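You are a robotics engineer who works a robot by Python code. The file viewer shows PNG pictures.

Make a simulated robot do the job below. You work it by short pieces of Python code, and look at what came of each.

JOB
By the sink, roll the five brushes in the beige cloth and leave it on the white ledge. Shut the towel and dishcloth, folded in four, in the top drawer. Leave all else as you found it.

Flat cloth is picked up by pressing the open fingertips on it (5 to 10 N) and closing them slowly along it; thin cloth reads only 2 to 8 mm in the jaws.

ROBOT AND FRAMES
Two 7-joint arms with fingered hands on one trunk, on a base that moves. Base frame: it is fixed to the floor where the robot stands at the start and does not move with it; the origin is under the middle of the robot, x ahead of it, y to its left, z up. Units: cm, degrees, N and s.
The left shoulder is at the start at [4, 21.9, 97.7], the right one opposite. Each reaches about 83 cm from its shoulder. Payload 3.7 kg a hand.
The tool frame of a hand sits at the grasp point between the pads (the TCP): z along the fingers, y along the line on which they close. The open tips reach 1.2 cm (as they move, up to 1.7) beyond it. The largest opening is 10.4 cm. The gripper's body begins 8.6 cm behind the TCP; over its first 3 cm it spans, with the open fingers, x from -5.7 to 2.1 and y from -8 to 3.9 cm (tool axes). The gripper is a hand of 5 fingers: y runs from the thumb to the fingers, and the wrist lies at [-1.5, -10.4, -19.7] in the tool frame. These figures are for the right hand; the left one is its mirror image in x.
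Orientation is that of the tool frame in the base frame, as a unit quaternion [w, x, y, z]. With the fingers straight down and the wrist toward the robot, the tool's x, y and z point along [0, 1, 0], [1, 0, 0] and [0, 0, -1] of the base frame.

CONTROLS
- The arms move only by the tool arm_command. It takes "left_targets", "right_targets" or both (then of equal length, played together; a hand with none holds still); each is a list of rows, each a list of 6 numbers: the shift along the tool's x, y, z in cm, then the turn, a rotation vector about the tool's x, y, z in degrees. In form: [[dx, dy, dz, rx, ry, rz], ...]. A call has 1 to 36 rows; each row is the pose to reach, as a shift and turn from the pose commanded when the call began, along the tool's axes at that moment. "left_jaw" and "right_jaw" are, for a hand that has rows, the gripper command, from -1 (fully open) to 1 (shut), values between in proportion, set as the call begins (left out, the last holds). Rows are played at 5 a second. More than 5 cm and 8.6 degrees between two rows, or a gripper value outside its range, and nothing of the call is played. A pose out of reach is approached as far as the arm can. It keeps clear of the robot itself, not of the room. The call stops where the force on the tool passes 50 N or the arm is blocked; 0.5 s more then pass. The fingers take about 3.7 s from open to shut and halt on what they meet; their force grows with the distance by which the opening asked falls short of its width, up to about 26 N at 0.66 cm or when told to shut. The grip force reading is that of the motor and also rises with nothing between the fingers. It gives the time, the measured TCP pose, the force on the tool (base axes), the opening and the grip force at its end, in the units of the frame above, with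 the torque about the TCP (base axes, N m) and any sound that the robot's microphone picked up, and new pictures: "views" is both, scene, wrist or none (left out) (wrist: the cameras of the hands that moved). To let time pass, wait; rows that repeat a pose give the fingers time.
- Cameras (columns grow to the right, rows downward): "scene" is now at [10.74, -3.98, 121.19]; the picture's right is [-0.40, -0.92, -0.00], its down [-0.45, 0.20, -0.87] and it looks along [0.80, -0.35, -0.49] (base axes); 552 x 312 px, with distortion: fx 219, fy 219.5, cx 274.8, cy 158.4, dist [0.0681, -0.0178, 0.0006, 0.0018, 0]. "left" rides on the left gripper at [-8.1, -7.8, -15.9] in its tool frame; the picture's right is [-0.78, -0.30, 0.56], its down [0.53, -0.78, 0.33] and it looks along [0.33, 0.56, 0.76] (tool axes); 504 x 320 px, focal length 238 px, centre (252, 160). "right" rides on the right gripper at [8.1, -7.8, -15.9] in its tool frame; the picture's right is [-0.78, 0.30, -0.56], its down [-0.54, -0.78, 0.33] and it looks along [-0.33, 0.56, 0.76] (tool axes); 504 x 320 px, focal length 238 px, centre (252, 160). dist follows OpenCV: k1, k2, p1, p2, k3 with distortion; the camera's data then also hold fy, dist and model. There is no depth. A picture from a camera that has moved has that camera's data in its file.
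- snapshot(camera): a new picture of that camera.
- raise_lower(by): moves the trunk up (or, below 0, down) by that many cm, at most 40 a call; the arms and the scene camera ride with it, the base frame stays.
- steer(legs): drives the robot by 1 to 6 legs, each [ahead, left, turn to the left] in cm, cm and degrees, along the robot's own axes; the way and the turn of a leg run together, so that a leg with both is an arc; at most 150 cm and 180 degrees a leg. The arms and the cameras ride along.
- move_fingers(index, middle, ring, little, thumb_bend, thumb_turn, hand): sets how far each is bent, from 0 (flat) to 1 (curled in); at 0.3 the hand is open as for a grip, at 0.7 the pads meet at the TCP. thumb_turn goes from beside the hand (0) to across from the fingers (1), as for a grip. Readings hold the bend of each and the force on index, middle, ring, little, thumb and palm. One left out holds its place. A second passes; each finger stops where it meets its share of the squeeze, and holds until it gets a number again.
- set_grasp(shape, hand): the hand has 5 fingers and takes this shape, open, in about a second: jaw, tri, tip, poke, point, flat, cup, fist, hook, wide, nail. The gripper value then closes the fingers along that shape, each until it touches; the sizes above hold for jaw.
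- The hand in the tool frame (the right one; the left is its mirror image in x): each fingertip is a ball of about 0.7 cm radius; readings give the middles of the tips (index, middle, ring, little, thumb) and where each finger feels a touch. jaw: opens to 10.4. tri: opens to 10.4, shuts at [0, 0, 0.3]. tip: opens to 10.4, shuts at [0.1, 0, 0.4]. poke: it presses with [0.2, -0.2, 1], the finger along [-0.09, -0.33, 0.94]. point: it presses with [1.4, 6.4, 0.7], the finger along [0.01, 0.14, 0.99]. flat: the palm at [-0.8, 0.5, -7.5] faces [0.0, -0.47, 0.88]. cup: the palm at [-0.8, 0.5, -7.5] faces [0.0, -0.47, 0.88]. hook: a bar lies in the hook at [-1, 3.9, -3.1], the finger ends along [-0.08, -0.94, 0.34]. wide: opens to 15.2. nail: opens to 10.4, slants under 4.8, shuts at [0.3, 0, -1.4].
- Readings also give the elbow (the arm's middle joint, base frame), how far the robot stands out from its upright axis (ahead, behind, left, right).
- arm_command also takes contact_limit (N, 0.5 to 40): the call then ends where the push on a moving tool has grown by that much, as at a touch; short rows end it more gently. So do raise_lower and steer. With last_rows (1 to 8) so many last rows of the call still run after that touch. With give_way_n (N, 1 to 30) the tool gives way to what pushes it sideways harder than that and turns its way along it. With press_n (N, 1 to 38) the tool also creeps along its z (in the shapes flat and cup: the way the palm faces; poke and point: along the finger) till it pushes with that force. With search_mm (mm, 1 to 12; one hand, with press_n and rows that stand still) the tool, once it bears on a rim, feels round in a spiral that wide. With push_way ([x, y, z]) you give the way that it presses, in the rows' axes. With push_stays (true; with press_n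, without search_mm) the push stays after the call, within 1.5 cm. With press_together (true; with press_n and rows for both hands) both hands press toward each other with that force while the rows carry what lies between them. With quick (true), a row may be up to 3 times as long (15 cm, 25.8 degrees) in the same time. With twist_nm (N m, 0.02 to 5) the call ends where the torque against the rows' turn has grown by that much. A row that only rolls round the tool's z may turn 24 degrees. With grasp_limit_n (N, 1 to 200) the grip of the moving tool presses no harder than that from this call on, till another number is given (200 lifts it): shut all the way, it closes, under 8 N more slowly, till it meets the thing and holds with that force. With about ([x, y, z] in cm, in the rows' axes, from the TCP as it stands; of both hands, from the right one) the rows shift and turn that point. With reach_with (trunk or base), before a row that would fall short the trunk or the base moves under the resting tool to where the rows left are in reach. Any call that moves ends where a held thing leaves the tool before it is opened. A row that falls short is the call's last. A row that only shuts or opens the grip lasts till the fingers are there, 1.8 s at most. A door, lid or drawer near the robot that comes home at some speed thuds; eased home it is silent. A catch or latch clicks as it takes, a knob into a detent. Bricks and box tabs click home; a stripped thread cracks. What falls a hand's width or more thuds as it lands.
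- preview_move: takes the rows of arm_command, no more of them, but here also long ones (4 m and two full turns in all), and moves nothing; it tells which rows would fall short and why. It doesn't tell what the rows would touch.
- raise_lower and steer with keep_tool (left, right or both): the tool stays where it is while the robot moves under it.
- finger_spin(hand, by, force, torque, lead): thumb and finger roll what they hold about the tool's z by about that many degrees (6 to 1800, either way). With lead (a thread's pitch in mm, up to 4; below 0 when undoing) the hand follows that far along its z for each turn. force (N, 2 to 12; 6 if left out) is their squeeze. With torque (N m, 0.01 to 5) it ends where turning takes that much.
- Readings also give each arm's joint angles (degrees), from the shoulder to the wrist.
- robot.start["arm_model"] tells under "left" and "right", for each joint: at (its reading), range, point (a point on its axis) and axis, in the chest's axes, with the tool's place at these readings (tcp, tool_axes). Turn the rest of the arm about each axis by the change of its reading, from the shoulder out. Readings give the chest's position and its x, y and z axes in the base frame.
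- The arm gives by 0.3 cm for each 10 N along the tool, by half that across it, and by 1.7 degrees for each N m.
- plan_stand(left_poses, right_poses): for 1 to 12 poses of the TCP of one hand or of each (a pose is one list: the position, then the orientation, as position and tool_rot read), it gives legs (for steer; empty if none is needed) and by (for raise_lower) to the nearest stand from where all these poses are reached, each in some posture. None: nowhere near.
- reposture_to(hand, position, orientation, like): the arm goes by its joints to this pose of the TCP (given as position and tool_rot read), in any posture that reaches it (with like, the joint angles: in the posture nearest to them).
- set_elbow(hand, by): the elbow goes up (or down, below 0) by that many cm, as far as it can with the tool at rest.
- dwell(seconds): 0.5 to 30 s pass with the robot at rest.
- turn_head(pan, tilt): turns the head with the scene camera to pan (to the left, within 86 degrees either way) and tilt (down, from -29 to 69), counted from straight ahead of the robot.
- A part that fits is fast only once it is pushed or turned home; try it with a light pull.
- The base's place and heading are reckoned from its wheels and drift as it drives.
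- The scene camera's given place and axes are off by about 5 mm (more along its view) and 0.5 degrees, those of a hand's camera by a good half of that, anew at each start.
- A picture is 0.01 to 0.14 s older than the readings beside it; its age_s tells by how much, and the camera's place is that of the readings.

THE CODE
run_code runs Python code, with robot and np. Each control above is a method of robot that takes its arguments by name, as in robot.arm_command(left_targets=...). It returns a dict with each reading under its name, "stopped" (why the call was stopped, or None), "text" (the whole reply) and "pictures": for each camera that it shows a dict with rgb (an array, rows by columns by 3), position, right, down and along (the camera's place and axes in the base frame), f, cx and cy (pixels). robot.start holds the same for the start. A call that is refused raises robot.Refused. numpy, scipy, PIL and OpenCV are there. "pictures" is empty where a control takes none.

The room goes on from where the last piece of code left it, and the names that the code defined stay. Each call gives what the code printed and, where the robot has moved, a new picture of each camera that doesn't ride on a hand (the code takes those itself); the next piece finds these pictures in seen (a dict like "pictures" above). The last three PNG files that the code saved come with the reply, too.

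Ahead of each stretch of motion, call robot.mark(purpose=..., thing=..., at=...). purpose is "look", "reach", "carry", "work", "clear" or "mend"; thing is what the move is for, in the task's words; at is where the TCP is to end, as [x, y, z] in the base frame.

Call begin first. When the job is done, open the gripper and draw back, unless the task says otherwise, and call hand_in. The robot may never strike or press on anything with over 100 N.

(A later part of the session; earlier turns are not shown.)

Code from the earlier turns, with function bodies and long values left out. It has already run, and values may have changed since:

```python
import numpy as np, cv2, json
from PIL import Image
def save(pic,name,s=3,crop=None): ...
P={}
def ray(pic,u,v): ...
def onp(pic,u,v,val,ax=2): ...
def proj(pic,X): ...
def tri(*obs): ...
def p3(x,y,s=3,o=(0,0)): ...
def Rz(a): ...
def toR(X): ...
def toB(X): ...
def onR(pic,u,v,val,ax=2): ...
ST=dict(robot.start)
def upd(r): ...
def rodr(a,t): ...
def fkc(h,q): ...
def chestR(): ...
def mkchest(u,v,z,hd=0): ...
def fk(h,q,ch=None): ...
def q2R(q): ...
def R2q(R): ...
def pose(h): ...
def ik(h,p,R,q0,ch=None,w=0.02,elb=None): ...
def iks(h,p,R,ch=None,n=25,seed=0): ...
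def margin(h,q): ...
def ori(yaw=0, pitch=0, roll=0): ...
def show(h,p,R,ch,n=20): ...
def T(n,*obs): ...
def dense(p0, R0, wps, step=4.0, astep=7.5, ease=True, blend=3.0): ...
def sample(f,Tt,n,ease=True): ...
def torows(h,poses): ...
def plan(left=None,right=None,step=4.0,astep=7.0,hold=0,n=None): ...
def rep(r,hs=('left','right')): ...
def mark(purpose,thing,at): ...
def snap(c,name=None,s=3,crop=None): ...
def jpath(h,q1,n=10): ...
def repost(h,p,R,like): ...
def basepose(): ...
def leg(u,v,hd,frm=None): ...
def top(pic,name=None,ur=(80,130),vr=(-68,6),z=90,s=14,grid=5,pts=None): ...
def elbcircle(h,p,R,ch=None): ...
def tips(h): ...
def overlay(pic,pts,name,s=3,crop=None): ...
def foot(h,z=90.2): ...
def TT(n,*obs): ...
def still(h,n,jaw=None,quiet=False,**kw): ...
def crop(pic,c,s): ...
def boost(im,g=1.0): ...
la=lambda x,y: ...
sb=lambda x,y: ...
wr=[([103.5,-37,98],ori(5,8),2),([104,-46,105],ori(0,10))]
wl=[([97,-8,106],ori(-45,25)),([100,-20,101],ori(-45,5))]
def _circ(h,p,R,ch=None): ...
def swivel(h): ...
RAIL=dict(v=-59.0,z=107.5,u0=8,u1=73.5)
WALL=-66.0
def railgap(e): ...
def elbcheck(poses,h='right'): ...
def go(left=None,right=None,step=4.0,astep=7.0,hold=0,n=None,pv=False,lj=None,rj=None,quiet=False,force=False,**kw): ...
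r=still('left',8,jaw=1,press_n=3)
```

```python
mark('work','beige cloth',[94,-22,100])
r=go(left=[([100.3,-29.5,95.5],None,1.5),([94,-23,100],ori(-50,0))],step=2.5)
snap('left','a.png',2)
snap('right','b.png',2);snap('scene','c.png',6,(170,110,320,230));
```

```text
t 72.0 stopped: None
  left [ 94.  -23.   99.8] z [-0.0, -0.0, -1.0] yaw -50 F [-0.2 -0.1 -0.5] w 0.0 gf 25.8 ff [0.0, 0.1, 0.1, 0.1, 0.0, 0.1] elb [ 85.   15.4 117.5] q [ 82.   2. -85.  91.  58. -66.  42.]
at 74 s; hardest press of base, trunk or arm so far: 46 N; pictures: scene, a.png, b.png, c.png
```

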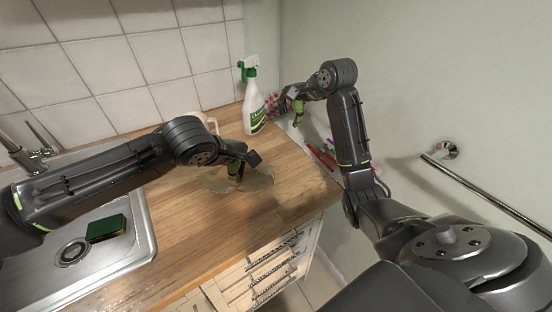

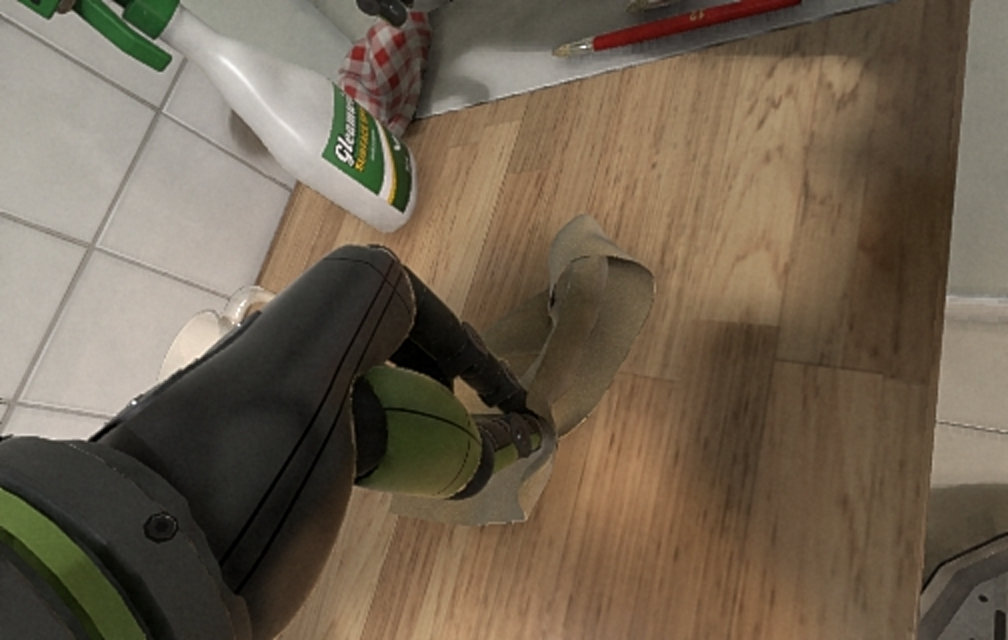

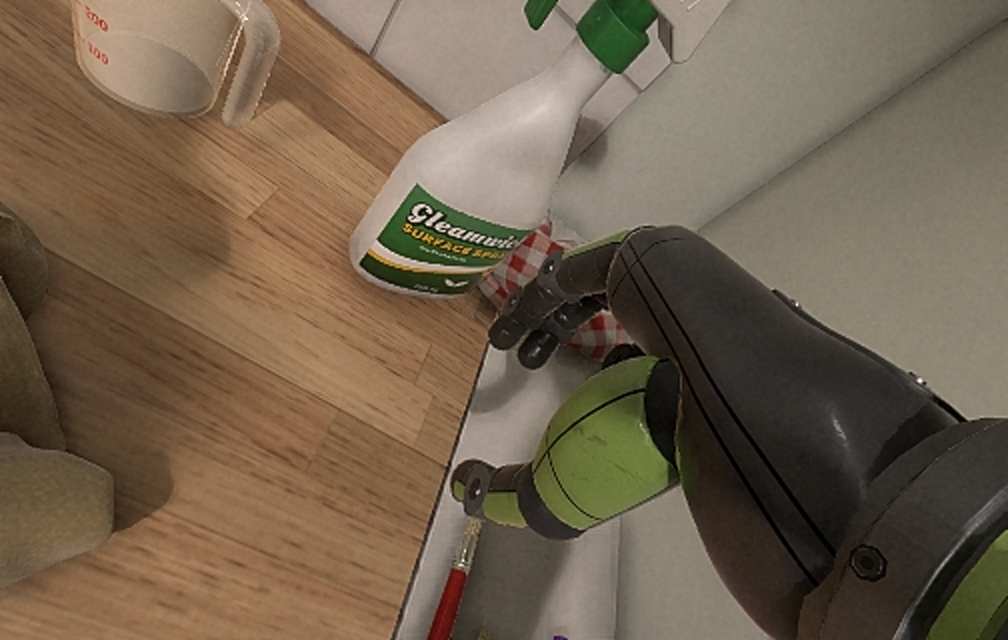

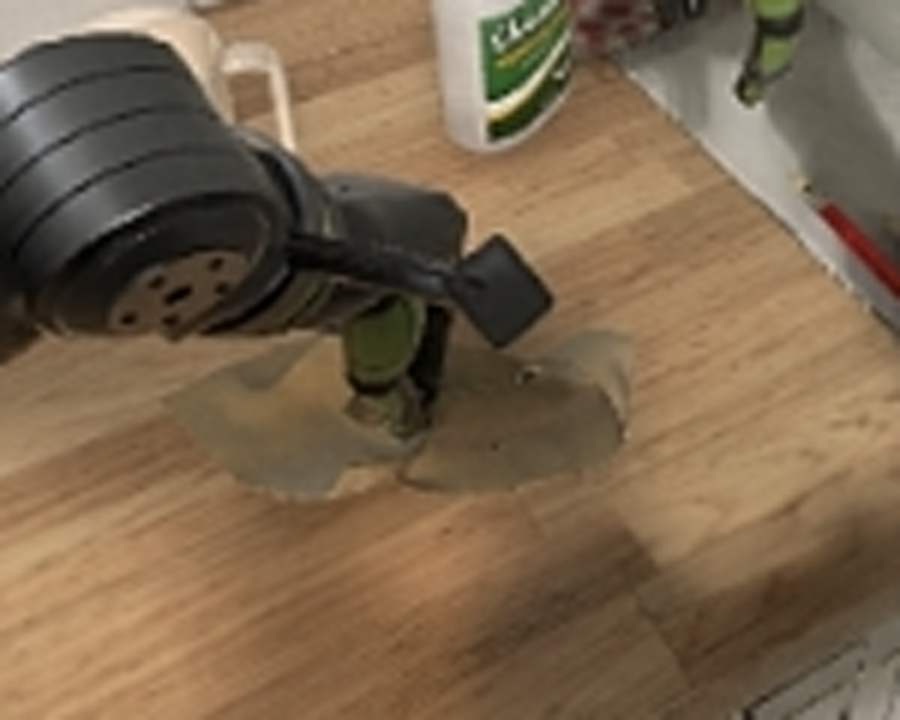

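```python
P['l12']=snap('left');P['s12']=snap('scene')
Image.fromarray(boost(crop(P['l12'],(185,95,345,275),6),.8)).save('a.png')
Image.fromarray(boost(crop(P['s12'],(190,150,285,205),12),.8)).save('b.png')
print(ST['left_fingertips'])
```

```text
[[-0.16, 0.37, 0.41], [0.91, -0.22, -5.91], [2.53, -0.42, -6.62], [3.67, -0.63, -7.02], [-0.03, -0.91, 0.28]]
at 78 s; hardest press of base, trunk or arm so far: 46 N; pictures: a.png, b.png
```

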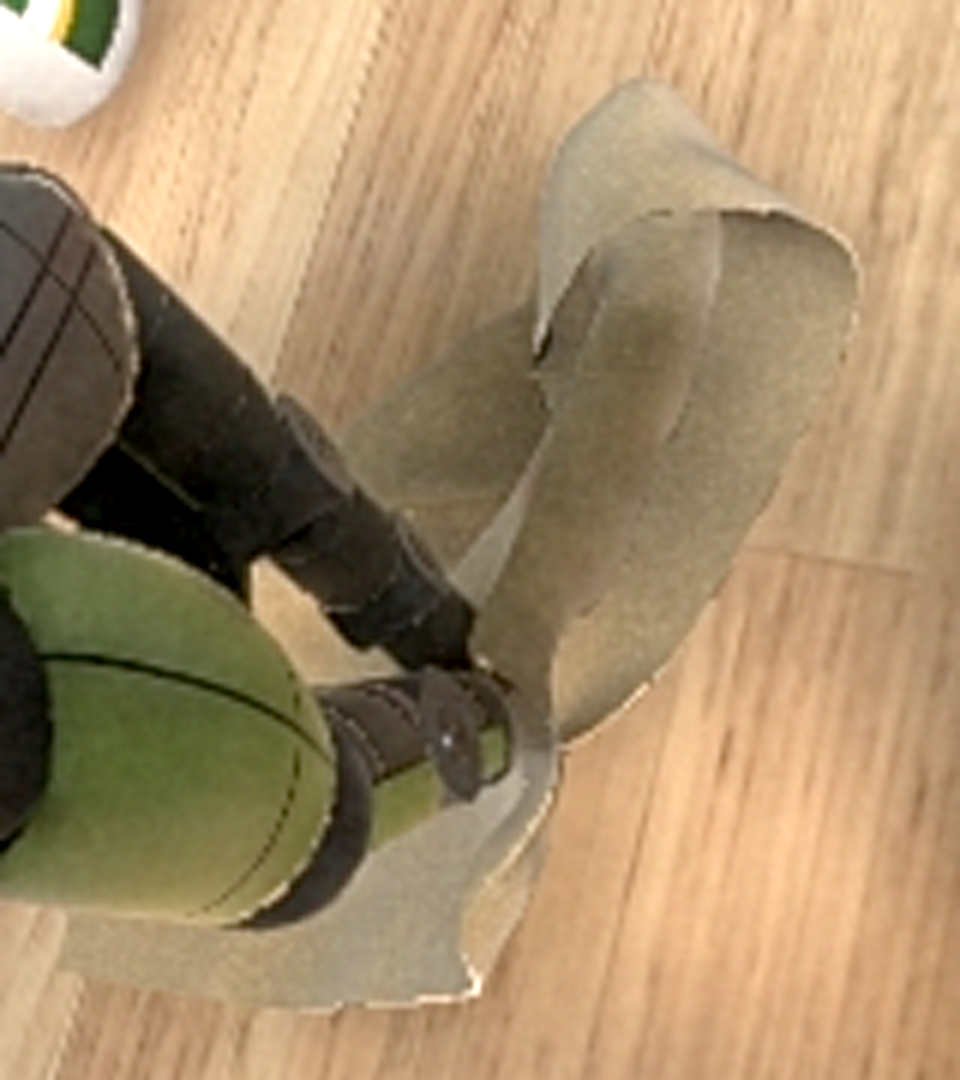

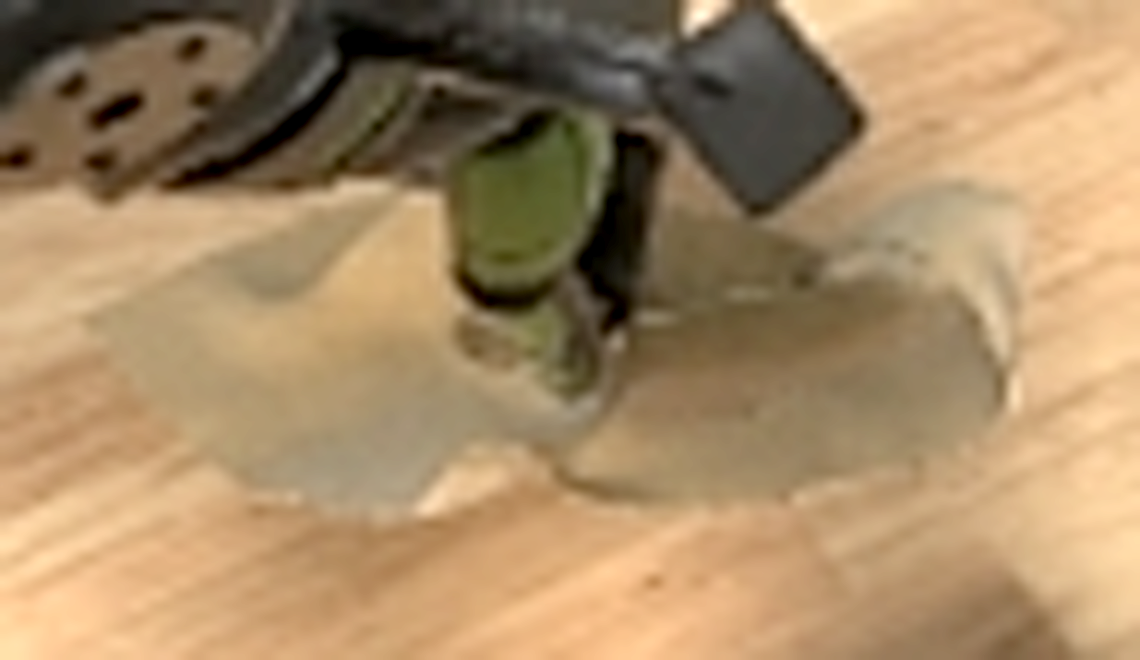

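```python
mark('work','beige cloth',[88,-14,107])
r=go(left=[([88,-14,107],ori(-50,15))],step=2.5)
P['l13']=snap('left');P['s13']=snap('scene')
Image.fromarray(boost(crop(P['l13'],(150,60,400,320),4),.8)).save('a.png')
Image.fromarray(boost(crop(P['s13'],(160,130,300,230),8),.8)).save('b.png')
```

```text
t 80.1 stopped: None
  left [ 88.  -14.  107.1] z [0.17, -0.19, -0.97] yaw -50 F [-0.2 -0.1 -0.3] w 0.0 gf 26.3 ff [0.0, 0.0, 0.1, 0.0, 0.0, 0.0] elb [ 83.2  27.1 118. ] q [ 82.  24. -78. 127.  47. -70.  56.]
at 80 s; hardest press of base, trunk or arm so far: 46 N; pictures: scene, a.png, b.png
```

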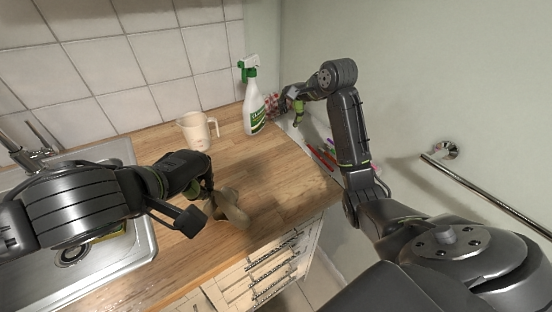

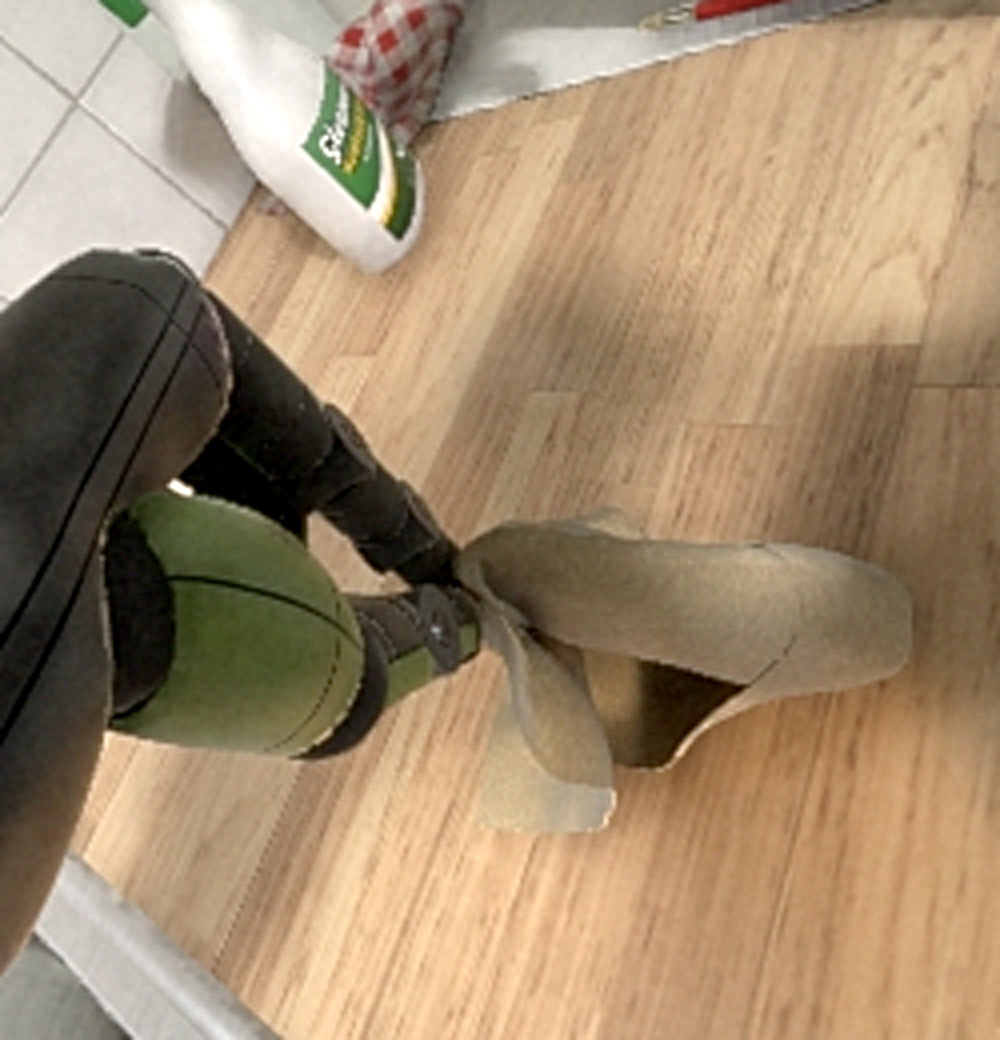

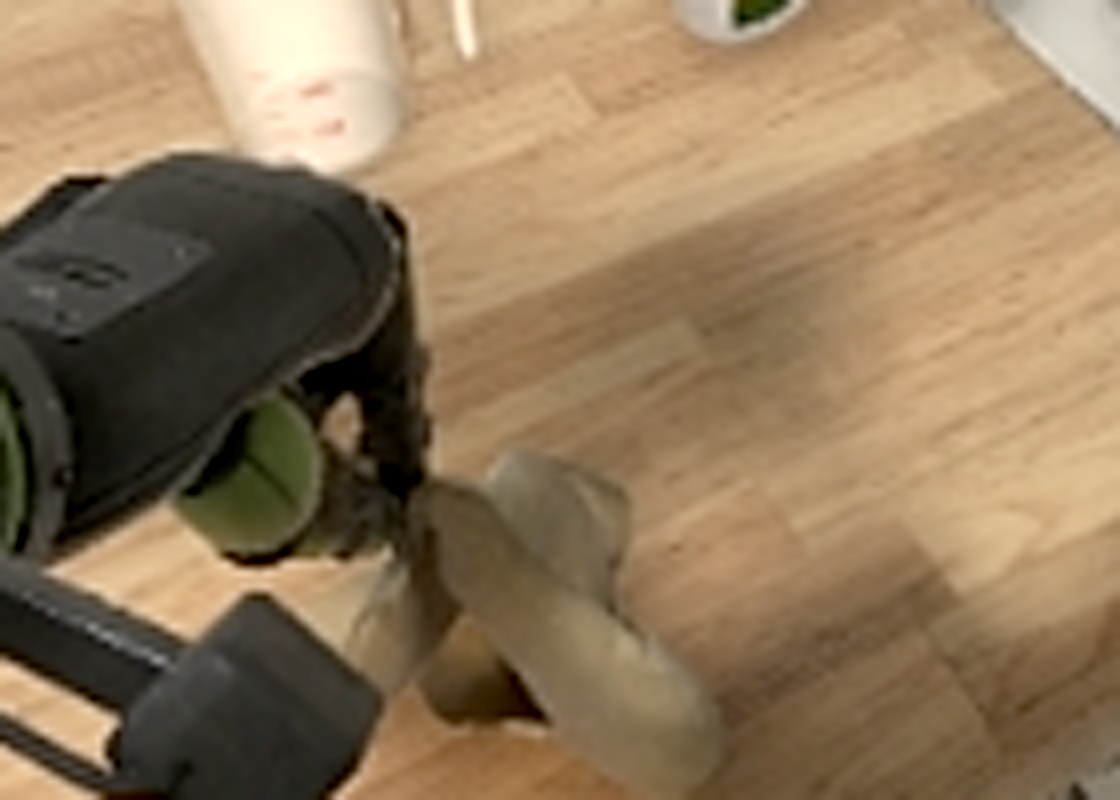

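```python
mark('carry','beige cloth',[99,-14,113])
r=upd(robot.steer(legs=[leg(49.5,0.5,0)])); print(basepose(),r['stopped'])
wl=[([92,-10,113],ori(-45,20)),([101,-14,114],ori(-40,25))]
wr=[([98,-34,104],ori(50,40))]
print(ik('right',*wr[0],ST['right_joint angles'],w=.05))
go(left=wl,right=wr,pv=True)
r=go(left=wl,right=wr,step=3,astep=6,hold=3)
P['l14']=snap('left');P['s14']=snap('scene');P['r14']=snap('right','c.png',2)
Image.fromarray(boost(crop(P['l14'],(150,60,400,320),3),.8)).save('a.png')
Image.fromarray(boost(crop(P['s14'],(160,60,300,200),6),.8)).save('b.png')
```

```text
(np.float64(49.423230291290615), np.float64(1.027622291532117), np.float64(0.09999999999999964)) None
(array([  28.7,   19.2,   41.1,   93. ,   77.4, -104.3,  -55.1]), 0.0001634405435692494)
swivel, rail gap now, with drift: (15, np.float64(10.6), np.float64(8.4))
10 rows: every row is in reach
t 86.5 stopped: None
  left [101.  -14.2 114. ] z [0.32, -0.27, -0.91] yaw -40 F [-0.8 -0.2 -0.2] w 0.0 gf 26.0 ff [0.0, 0.0, 0.0, 0.0, 0.0, 0.1] elb [ 85.   26.9 120.5] q [ 87.  11. -76.  99.  42. -63.  54.]
  right [ 98.  -34.1 104. ] z [0.42, 0.49, -0.76] yaw 50 F [-0.2 -1.1  0.8] w 4.68 gf 0.0 ff [0.0, 0.0, 0.0, 0.1, 0.1, 0.1] elb [ 66.3 -35.4  96.4] q [ 23.  25.  35.  94.  85. -96. -53.]
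at 87 s; hardest press of base, trunk or arm so far: 46 N; pictures: scene, c.png, a.png, b.png
```

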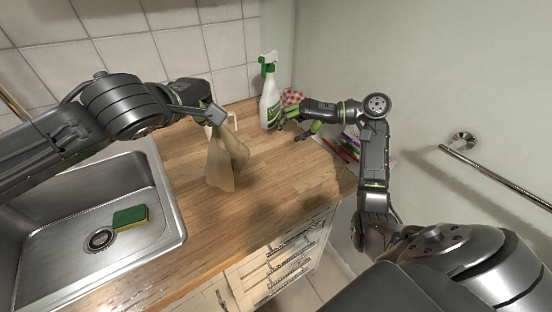

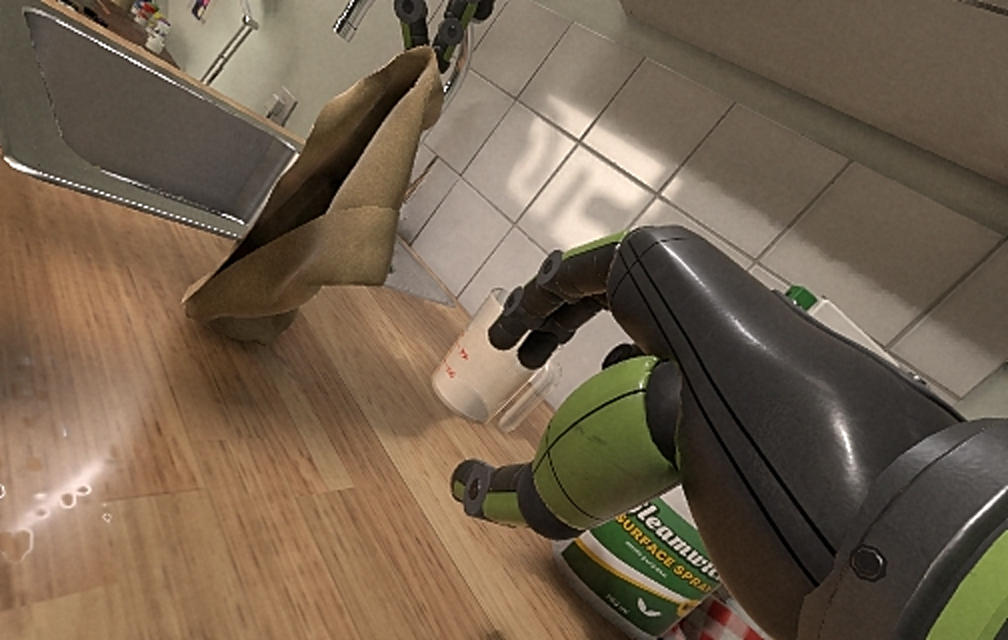

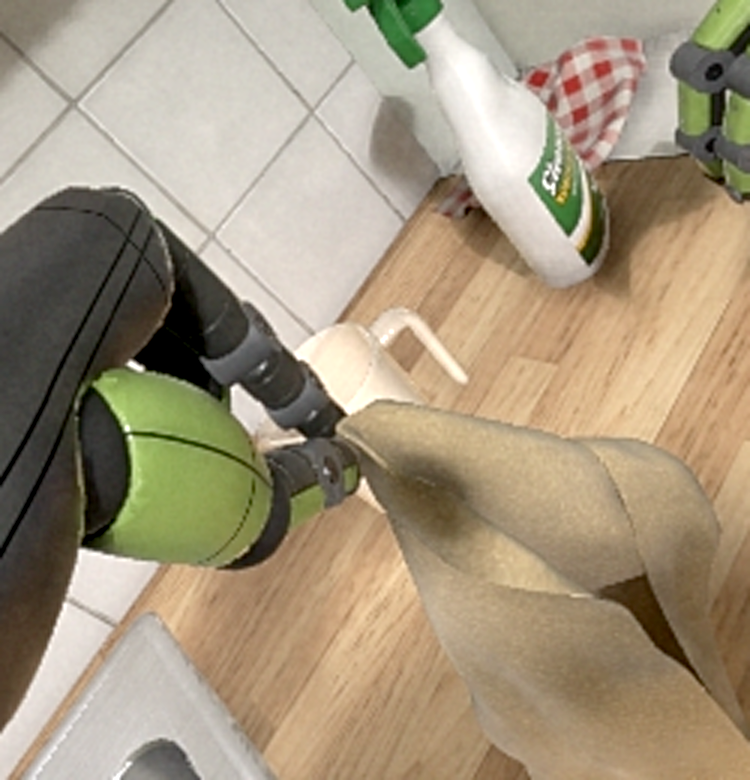

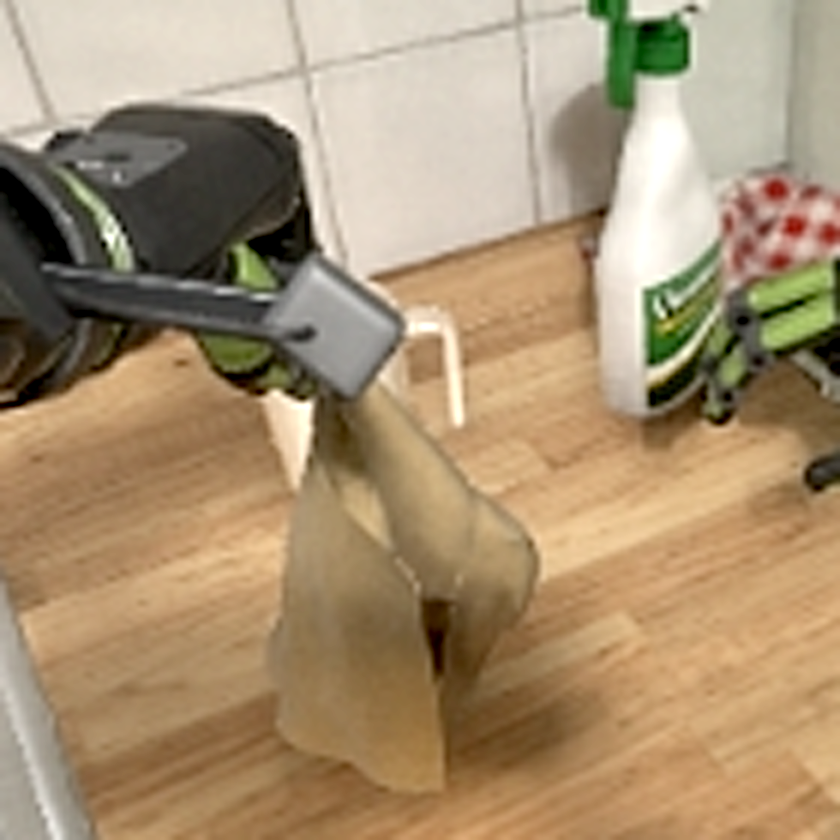

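```python
P['l14']=snap('left');P['s14']=snap('scene');P['r14']=snap('right')
Image.fromarray(boost(crop(P['r14'],(80,10,240,185),6),.6)).save('a.png')
Image.fromarray(boost(crop(P['s14'],(195,115,260,200),12),.8)).save('b.png')
Image.fromarray(boost(crop(P['l14'],(240,170,440,320),5),.8)).save('c.png')
```

```text
at 91 s; hardest press of base, trunk or arm so far: 46 N; pictures: a.png, b.png, c.png
```

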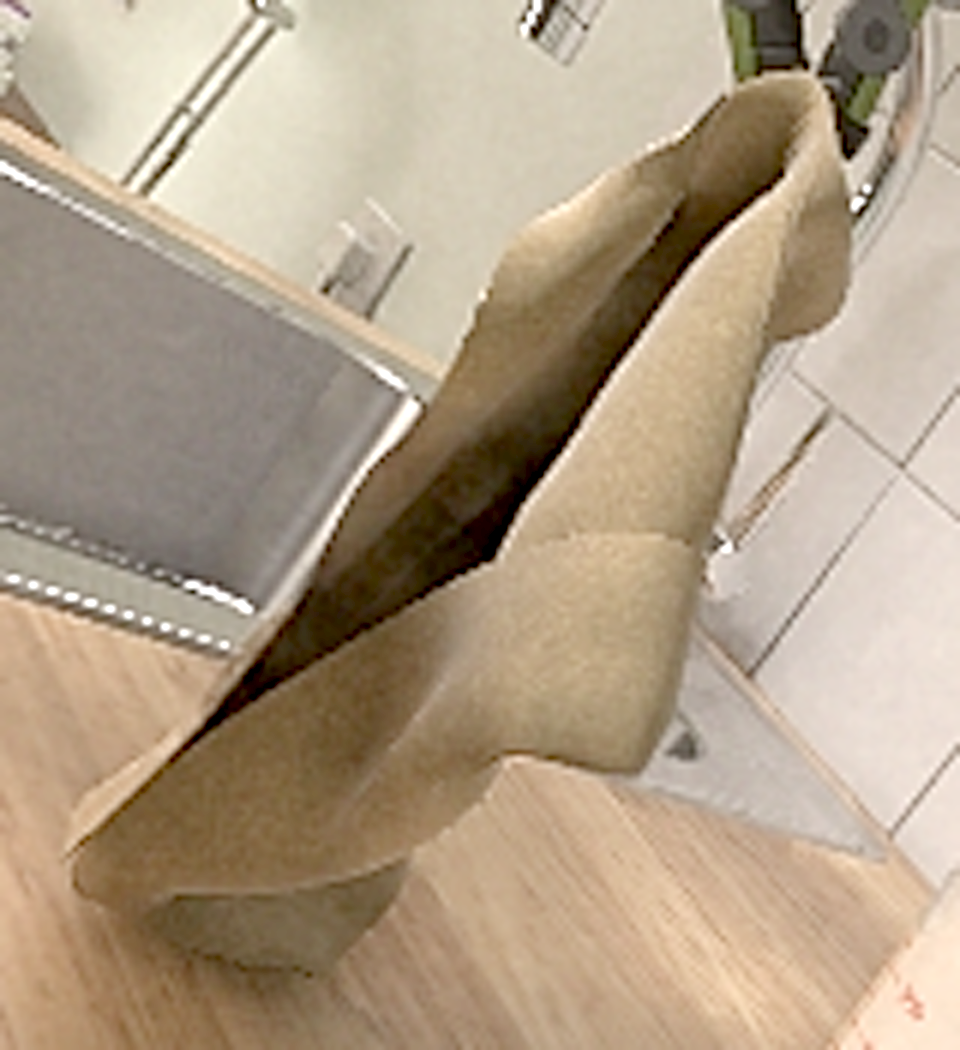

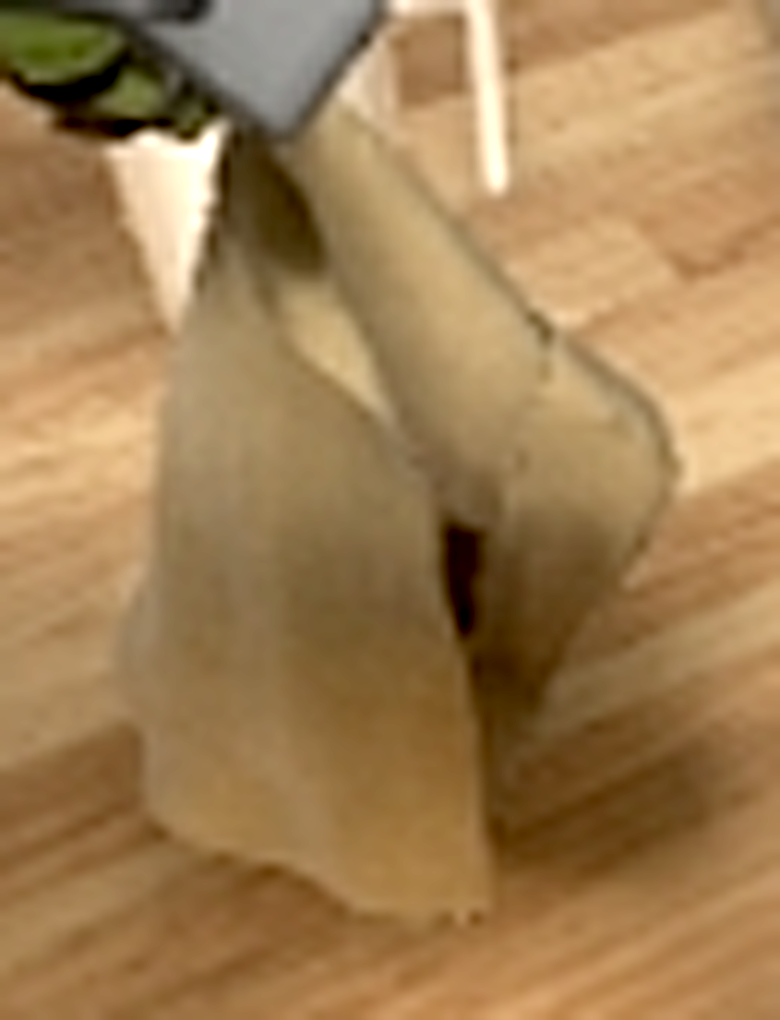

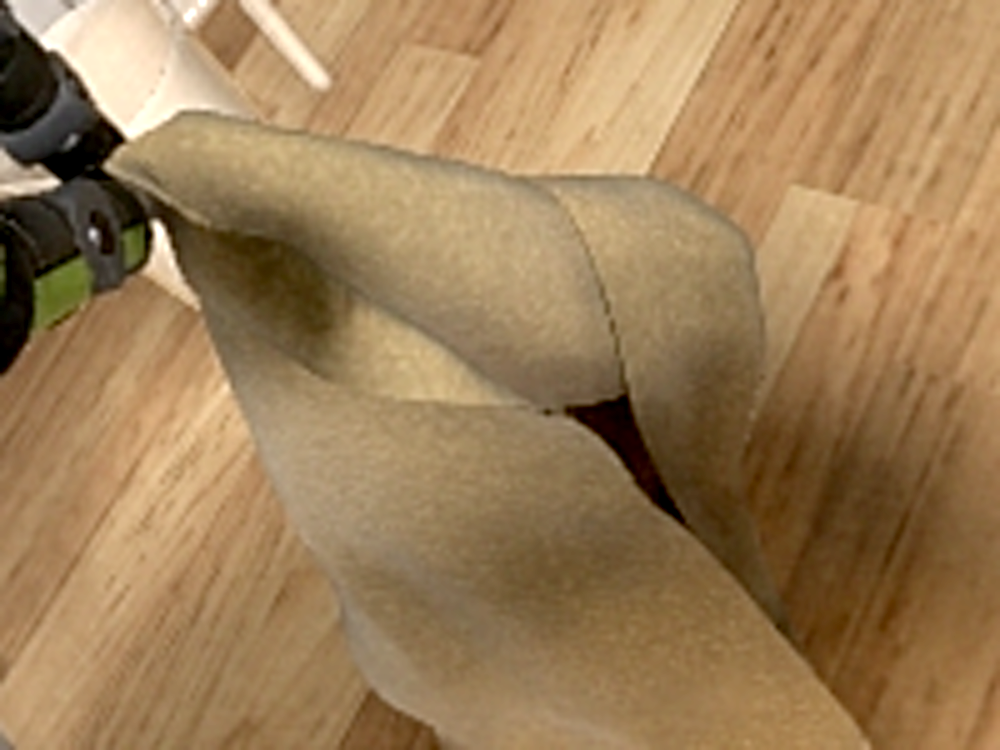

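```python
ra=lambda x,y:(P['r14'],*p3(x,y,6,(80,10))); sb=lambda x,y:(P['s14'],*p3(x,y,12,(195,115))); lc=lambda x,y:(P['l14'],*p3(x,y,5,(240,170)))
TT('C',ra(75,815),sb(490,915))
TT('C alt',ra(68,858),sb(490,915))
TT('D',ra(68,858),sb(495,830))
TT('edge mid',ra(500,265),sb(290,345),lc(330,380))
TT('edge 2',ra(370,470),sb(440,510),lc(600,440))
TT('cuff in',ra(495,562),sb(490,525),lc(627,397))
TT('left bottom',ra(325,975),sb(150,810))
TT('cuff out',ra(640,770),sb(680,470))
```

```text
C [ 95.9 -13.9  93.5] [0.23, 0.23]
C alt [ 96.3 -14.   92.6] [0.04, 0.04]
D [ 96.5 -14.8  93.7] [0.84, 0.84]
edge mid [ 98.6 -13.4 108.4] [0.91, 0.48, 0.75]
edge 2 [ 97.2 -15.5 103.9] [0.68, 0.7, 0.61]
cuff in [ 98.2 -16.9 103. ] [0.67, 0.72, 0.62]
left bottom [107.9  -8.8  86.8] [0.51, 0.51]
cuff out [ 99.9 -21.5 101.5] [0.93, 0.93]
at 91 s; hardest press of base, trunk or arm so far: 46 N; pictures: none, as the robot has not moved
```

```python
def oriz(z,y):
    z=np.array(z,float); z/=np.linalg.norm(z); y=np.array(y,float); y-=z*(y@z); y/=np.linalg.norm(y); return np.stack([np.cross(y,z),y,z],1)
def dirv(az,el=0): 
    az,el=np.radians([az,el]); return np.array([np.cos(az)*np.cos(el),np.sin(az)*np.cos(el),np.sin(el)])
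print('rcam',toR(P['r14']['position']))
RA=oriz(dirv(58,-15),dirv(-32))
pA=np.array([96.5,-14.7,108.5])-8*RA[:,2]
wr=[(pA,RA)]; wl=[([101,-14.2,122],ori(-40,25))]
for t in(0,8): print(ik('right',pA+t*RA[:,2],RA,ST['right_joint angles'],w=.05))
go(left=wl,right=wr,pv=True)
mark('reach','beige cloth',pA)
upd(robot.set_grasp(shape='tip',hand='right'))
r=go(left=wl,right=wr,rj=0.4,step=3,astep=7,hold=3)
P['l15']=snap('left');P['s15']=snap('scene');P['r15']=snap('right')
Image.fromarray(boost(crop(P['r15'],(60,0,400,320),3),.7)).save('a.png')
Image.fromarray(boost(crop(P['s15'],(170,50,320,210),6),.8)).save('b.png')
```

```text
rcam [ 81.5 -41.3 111.1]
(array([  24.6,  -21. ,   47.1,  142. ,   40.1, -104.4,   33.7]), 0.10519033645474811)
(array([ 11.5, -21. ,  23.7, 137.7,  30.6, -82.6,  39.7]), 0.0004108738171370059)
swivel, rail gap now, with drift: (5, np.float64(12.6), np.float64(12.1))
14 rows: every row is in reach
t 99.9 stopped: None
  left [101.  -14.2 122. ] z [0.33, -0.27, -0.9] yaw -40 F [-0.9 -0.  -0.4] w 0.0 gf 26.2 ff [0.0, 0.0, 0.0, 0.0, 0.0, 0.1] elb [ 85.   25.8 125.1] q [ 95.   9. -70.  94.  51. -67.  49.]
  right [ 92.3 -21.3 110.6] z [0.51, 0.82, -0.26] yaw -32 F [-1.  -3.3  1.5] w 3.12 gf 0.1 ff [0.1, 0.0, 0.0, 0.0, 0.0, 0.0] elb [ 56.  -28.3  90.8] q [  1.  12.  26. 143.  50. -74.  64.]
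at 100 s; hardest press of base, trunk or arm so far: 46 N; pictures: scene, a.png, b.png
```

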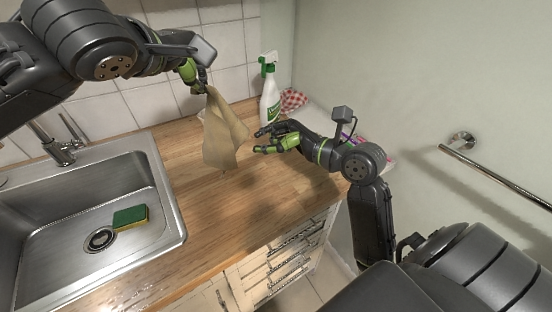

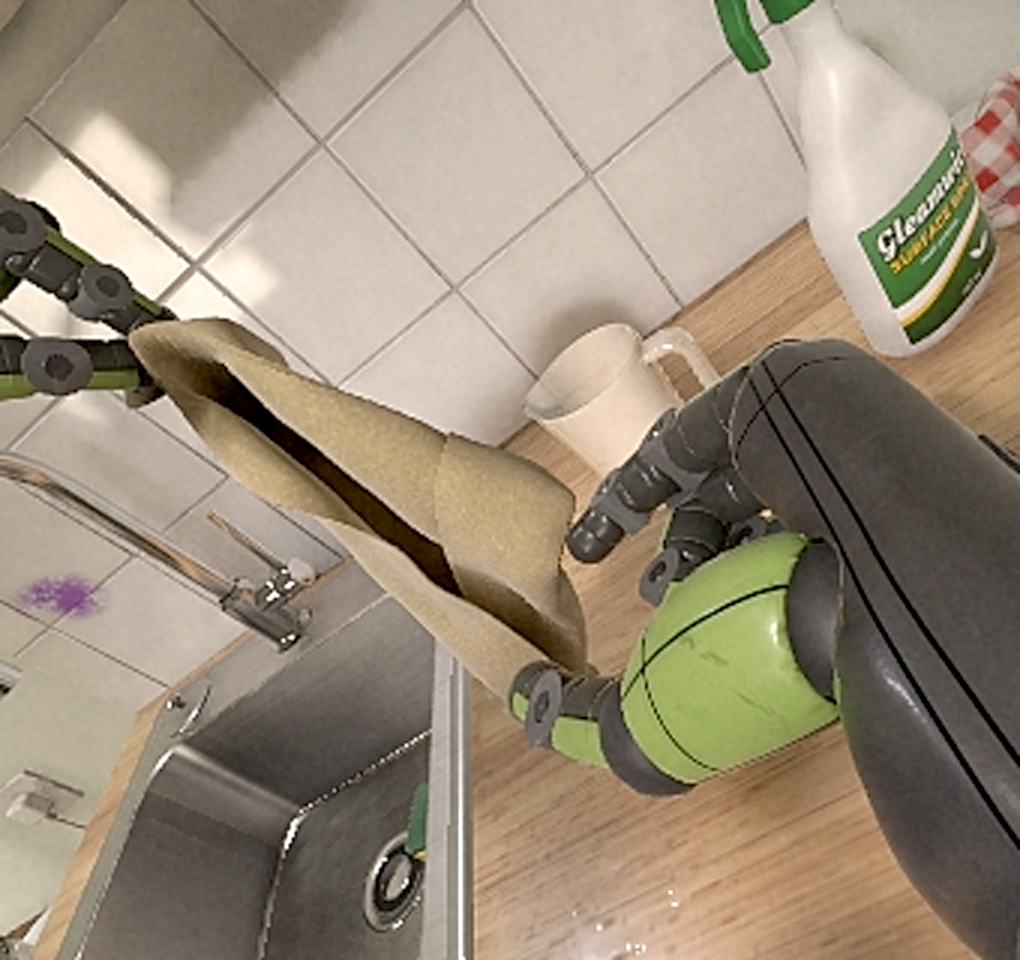

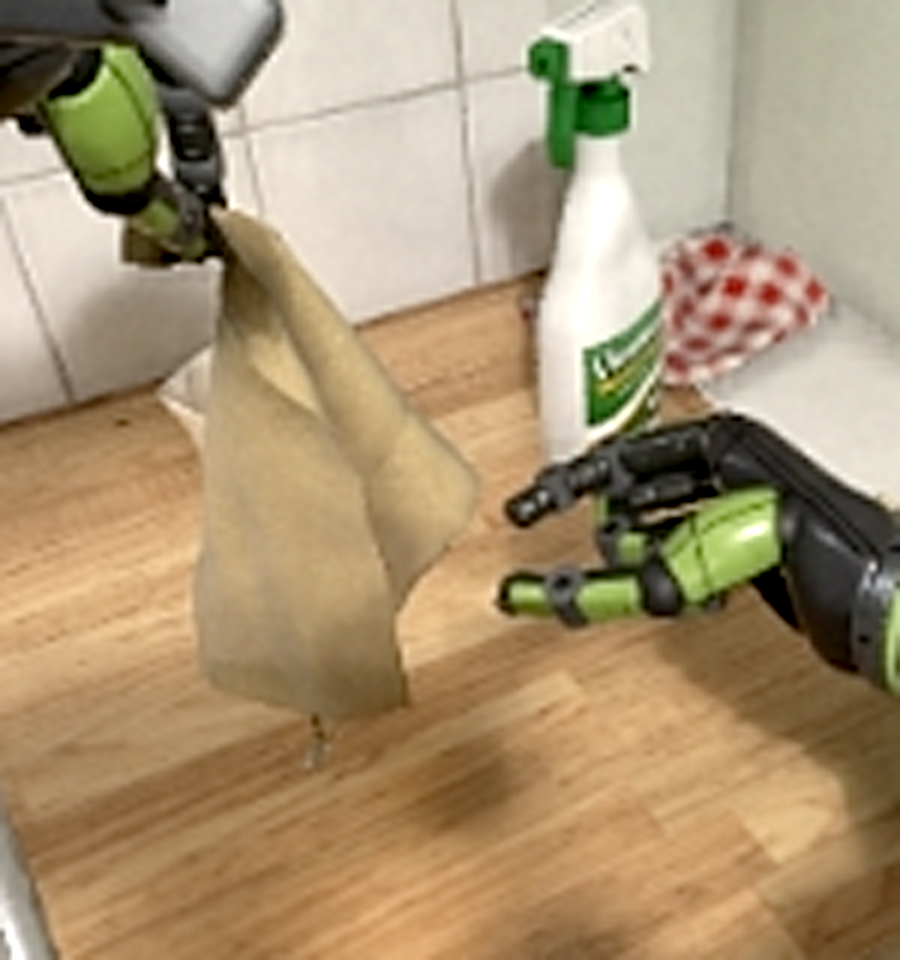

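```python
P['l15']=snap('left');P['s15']=snap('scene');P['r15']=snap('right')
overlay(P['s15'],list(tips('right')[[0,4]])+list(tips('left')[[0,4]]),'a.png',8,(185,70,290,190))
Image.fromarray(boost(crop(P['r15'],(130,120,280,260),6),.7)).save('b.png')
Image.fromarray(boost(crop(P['l15'],(240,170,460,320),4),.8)).save('c.png')
print(tips('right')[[0,4]])
```

```text
[[ 94.4 -22.1 110.5]
 [ 90.4 -19.8 110.5]]
at 104 s; hardest press of base, trunk or arm so far: 46 N; pictures: a.png, b.png, c.png
```

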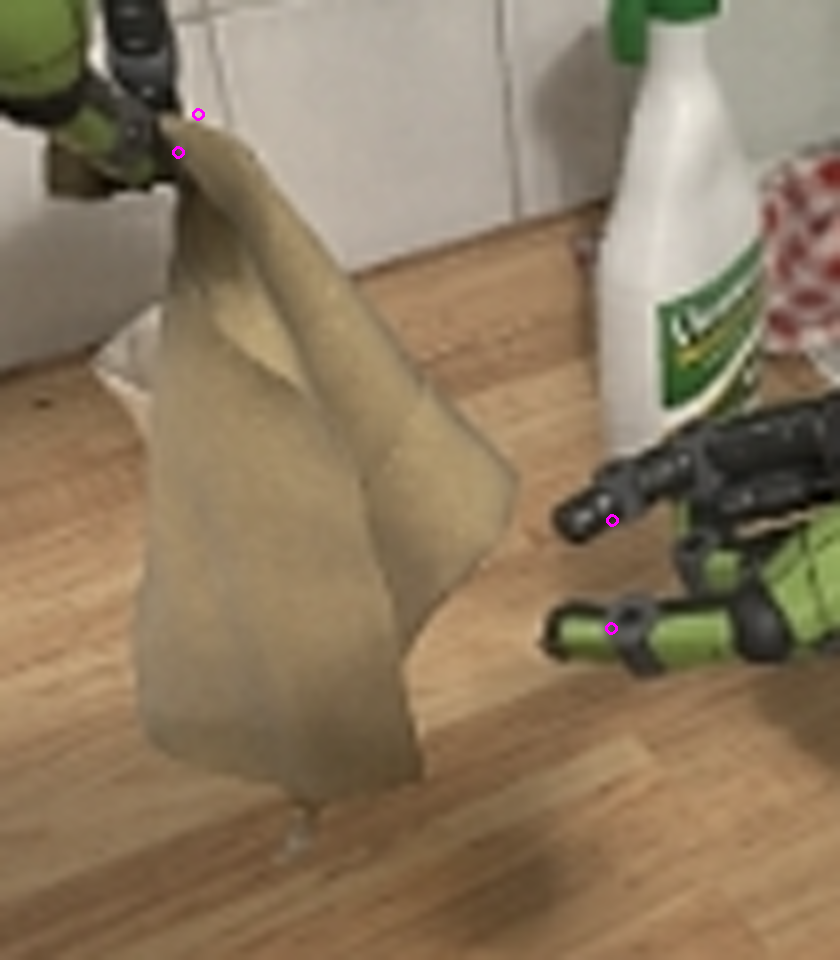

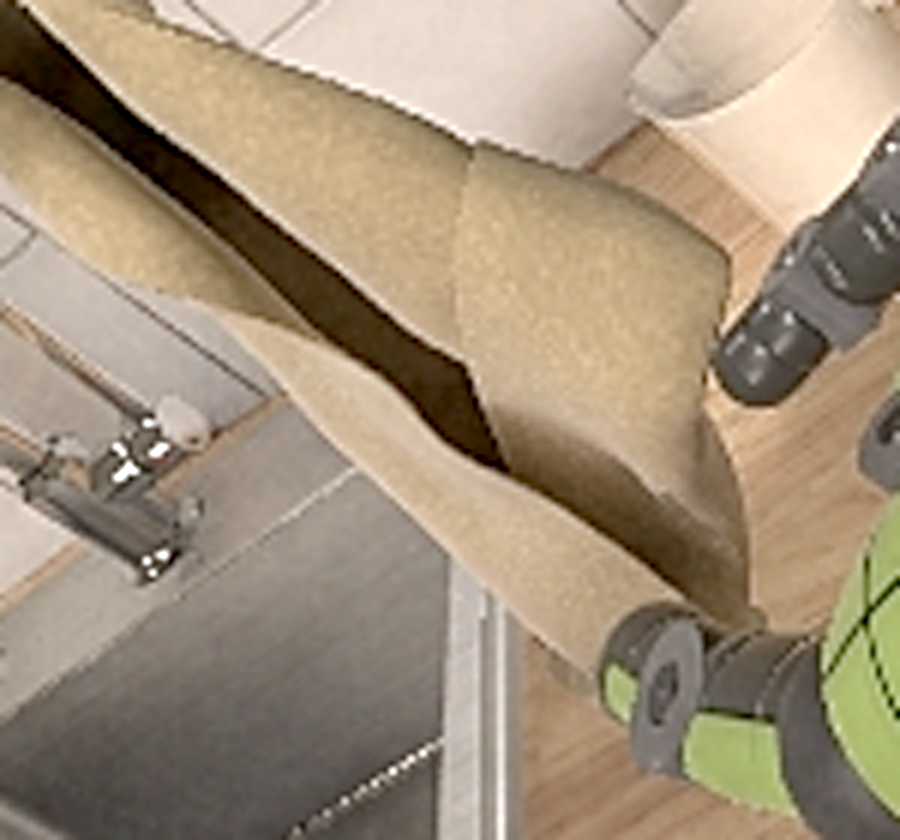

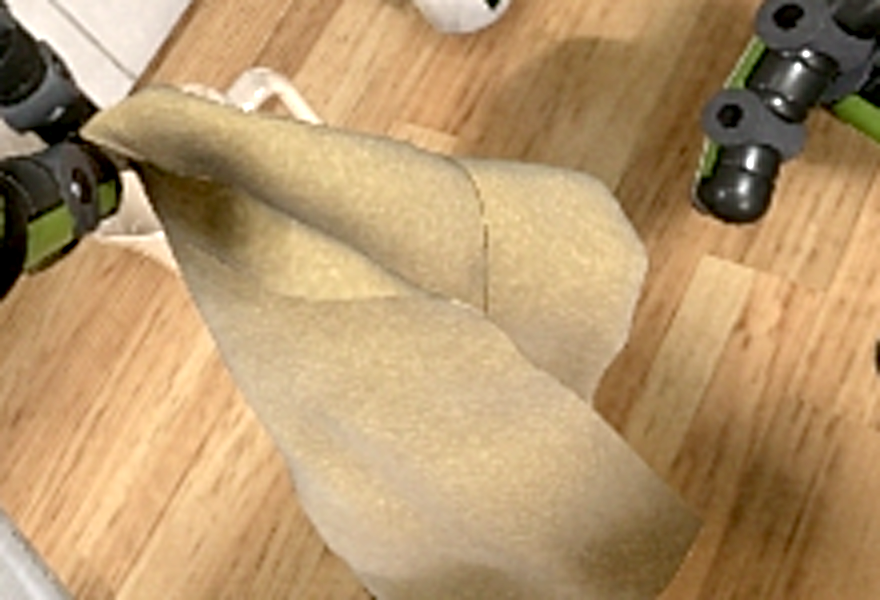

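```python
def fixs(p):
    if 'dist' in p and not p.get('fixed'):
        p=dict(p); p['position']=np.array(p['position'])+0.8*np.array(p['right']); p['cx']=p['cx']-1.0; p['fixed']=True
    return p
def snap(c,name=None,s=3,crop=None):
    p=fixs(robot.snapshot(camera=c)['pictures'][c])
    if name: save(p,name,s,crop)
    return p
P['s15']=fixs(P['s15'])
sb=lambda x,y:(P['s15'],*p3(x,y,8,(185,70))); lc=lambda x,y:(P['l15'],*p3(x,y,4,(240,170))); rb=lambda x,y:(P['r15'],*p3(x,y,6,(130,120)))
Cc=TT('C',lc(703,522),sb(424,778))
TT('idx',lc(735,195),sb(578,520)); 
TT('edge kink',lc(492,320),sb(362,485),rb(445,438))
TT('cuff out',lc(645,255),sb(518,487),rb(730,265))
TT('cuff top',lc(460,158),sb(425,385),rb(478,145))
print((proj(P['r15'],toB(Cc))[0]-[130,120])*6)
TT('bottom edge',lc(668,597),sb(330,800))
```

```text
C [ 96.4 -17.  100.6] [0.1, 0.1]
idx [ 94.8 -22.3 110.2] [0.0, 0.0]
edge kink [ 97.4 -16.9 111.5] [0.25, 0.37, 0.61]
cuff out [ 97.1 -21.5 109.8] [1.25, 0.31, 0.97]
cuff top [ 99.1 -19.9 113.6] [0.13, 0.27, 0.4]
[821. 727.]
bottom edge [ 96.3 -14.3 101.4] [0.55, 0.55]
at 104 s; hardest press of base, trunk or arm so far: 46 N; pictures: none, as the robot has not moved
```

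```python
RA=oriz(dirv(68,-20),dirv(-22))
pG=np.array([96.2,-15.3,102.7])
wr=[(pG-5.5*RA[:,2],RA),(pG-0.3*RA[:,2],RA,1.5)]
mark('reach','beige cloth',pG)
r=go(right=wr,rj=0.5,step=3,hold=1)
P['l16']=snap('left');P['s16']=snap('scene');P['r16']=snap('right')
Image.fromarray(boost(crop(P['r16'],(170,130,320,290),5),.7)).save('a.png')
Image.fromarray(boost(crop(P['s16'],(190,110,290,200),8),.8)).save('b.png')
Image.fromarray(boost(crop(P['l16'],(320,200,480,320),5),.8)).save('c.png')
```

```text
t 105.9 stopped: None
  right [ 96.1 -15.5 102.7] z [0.35, 0.87, -0.34] yaw -22 F [-1.  -3.3  0.7] w 2.42 gf 0.1 ff [0.1, 0.1, 0.1, 0.0, 0.1, 0.0] elb [ 55.4 -28.   90.7] q [ -0.  12.  11. 129.  49. -62.  51.]
at 106 s; hardest press of base, trunk or arm so far: 46 N; pictures: scene, a.png, b.png, c.png
```

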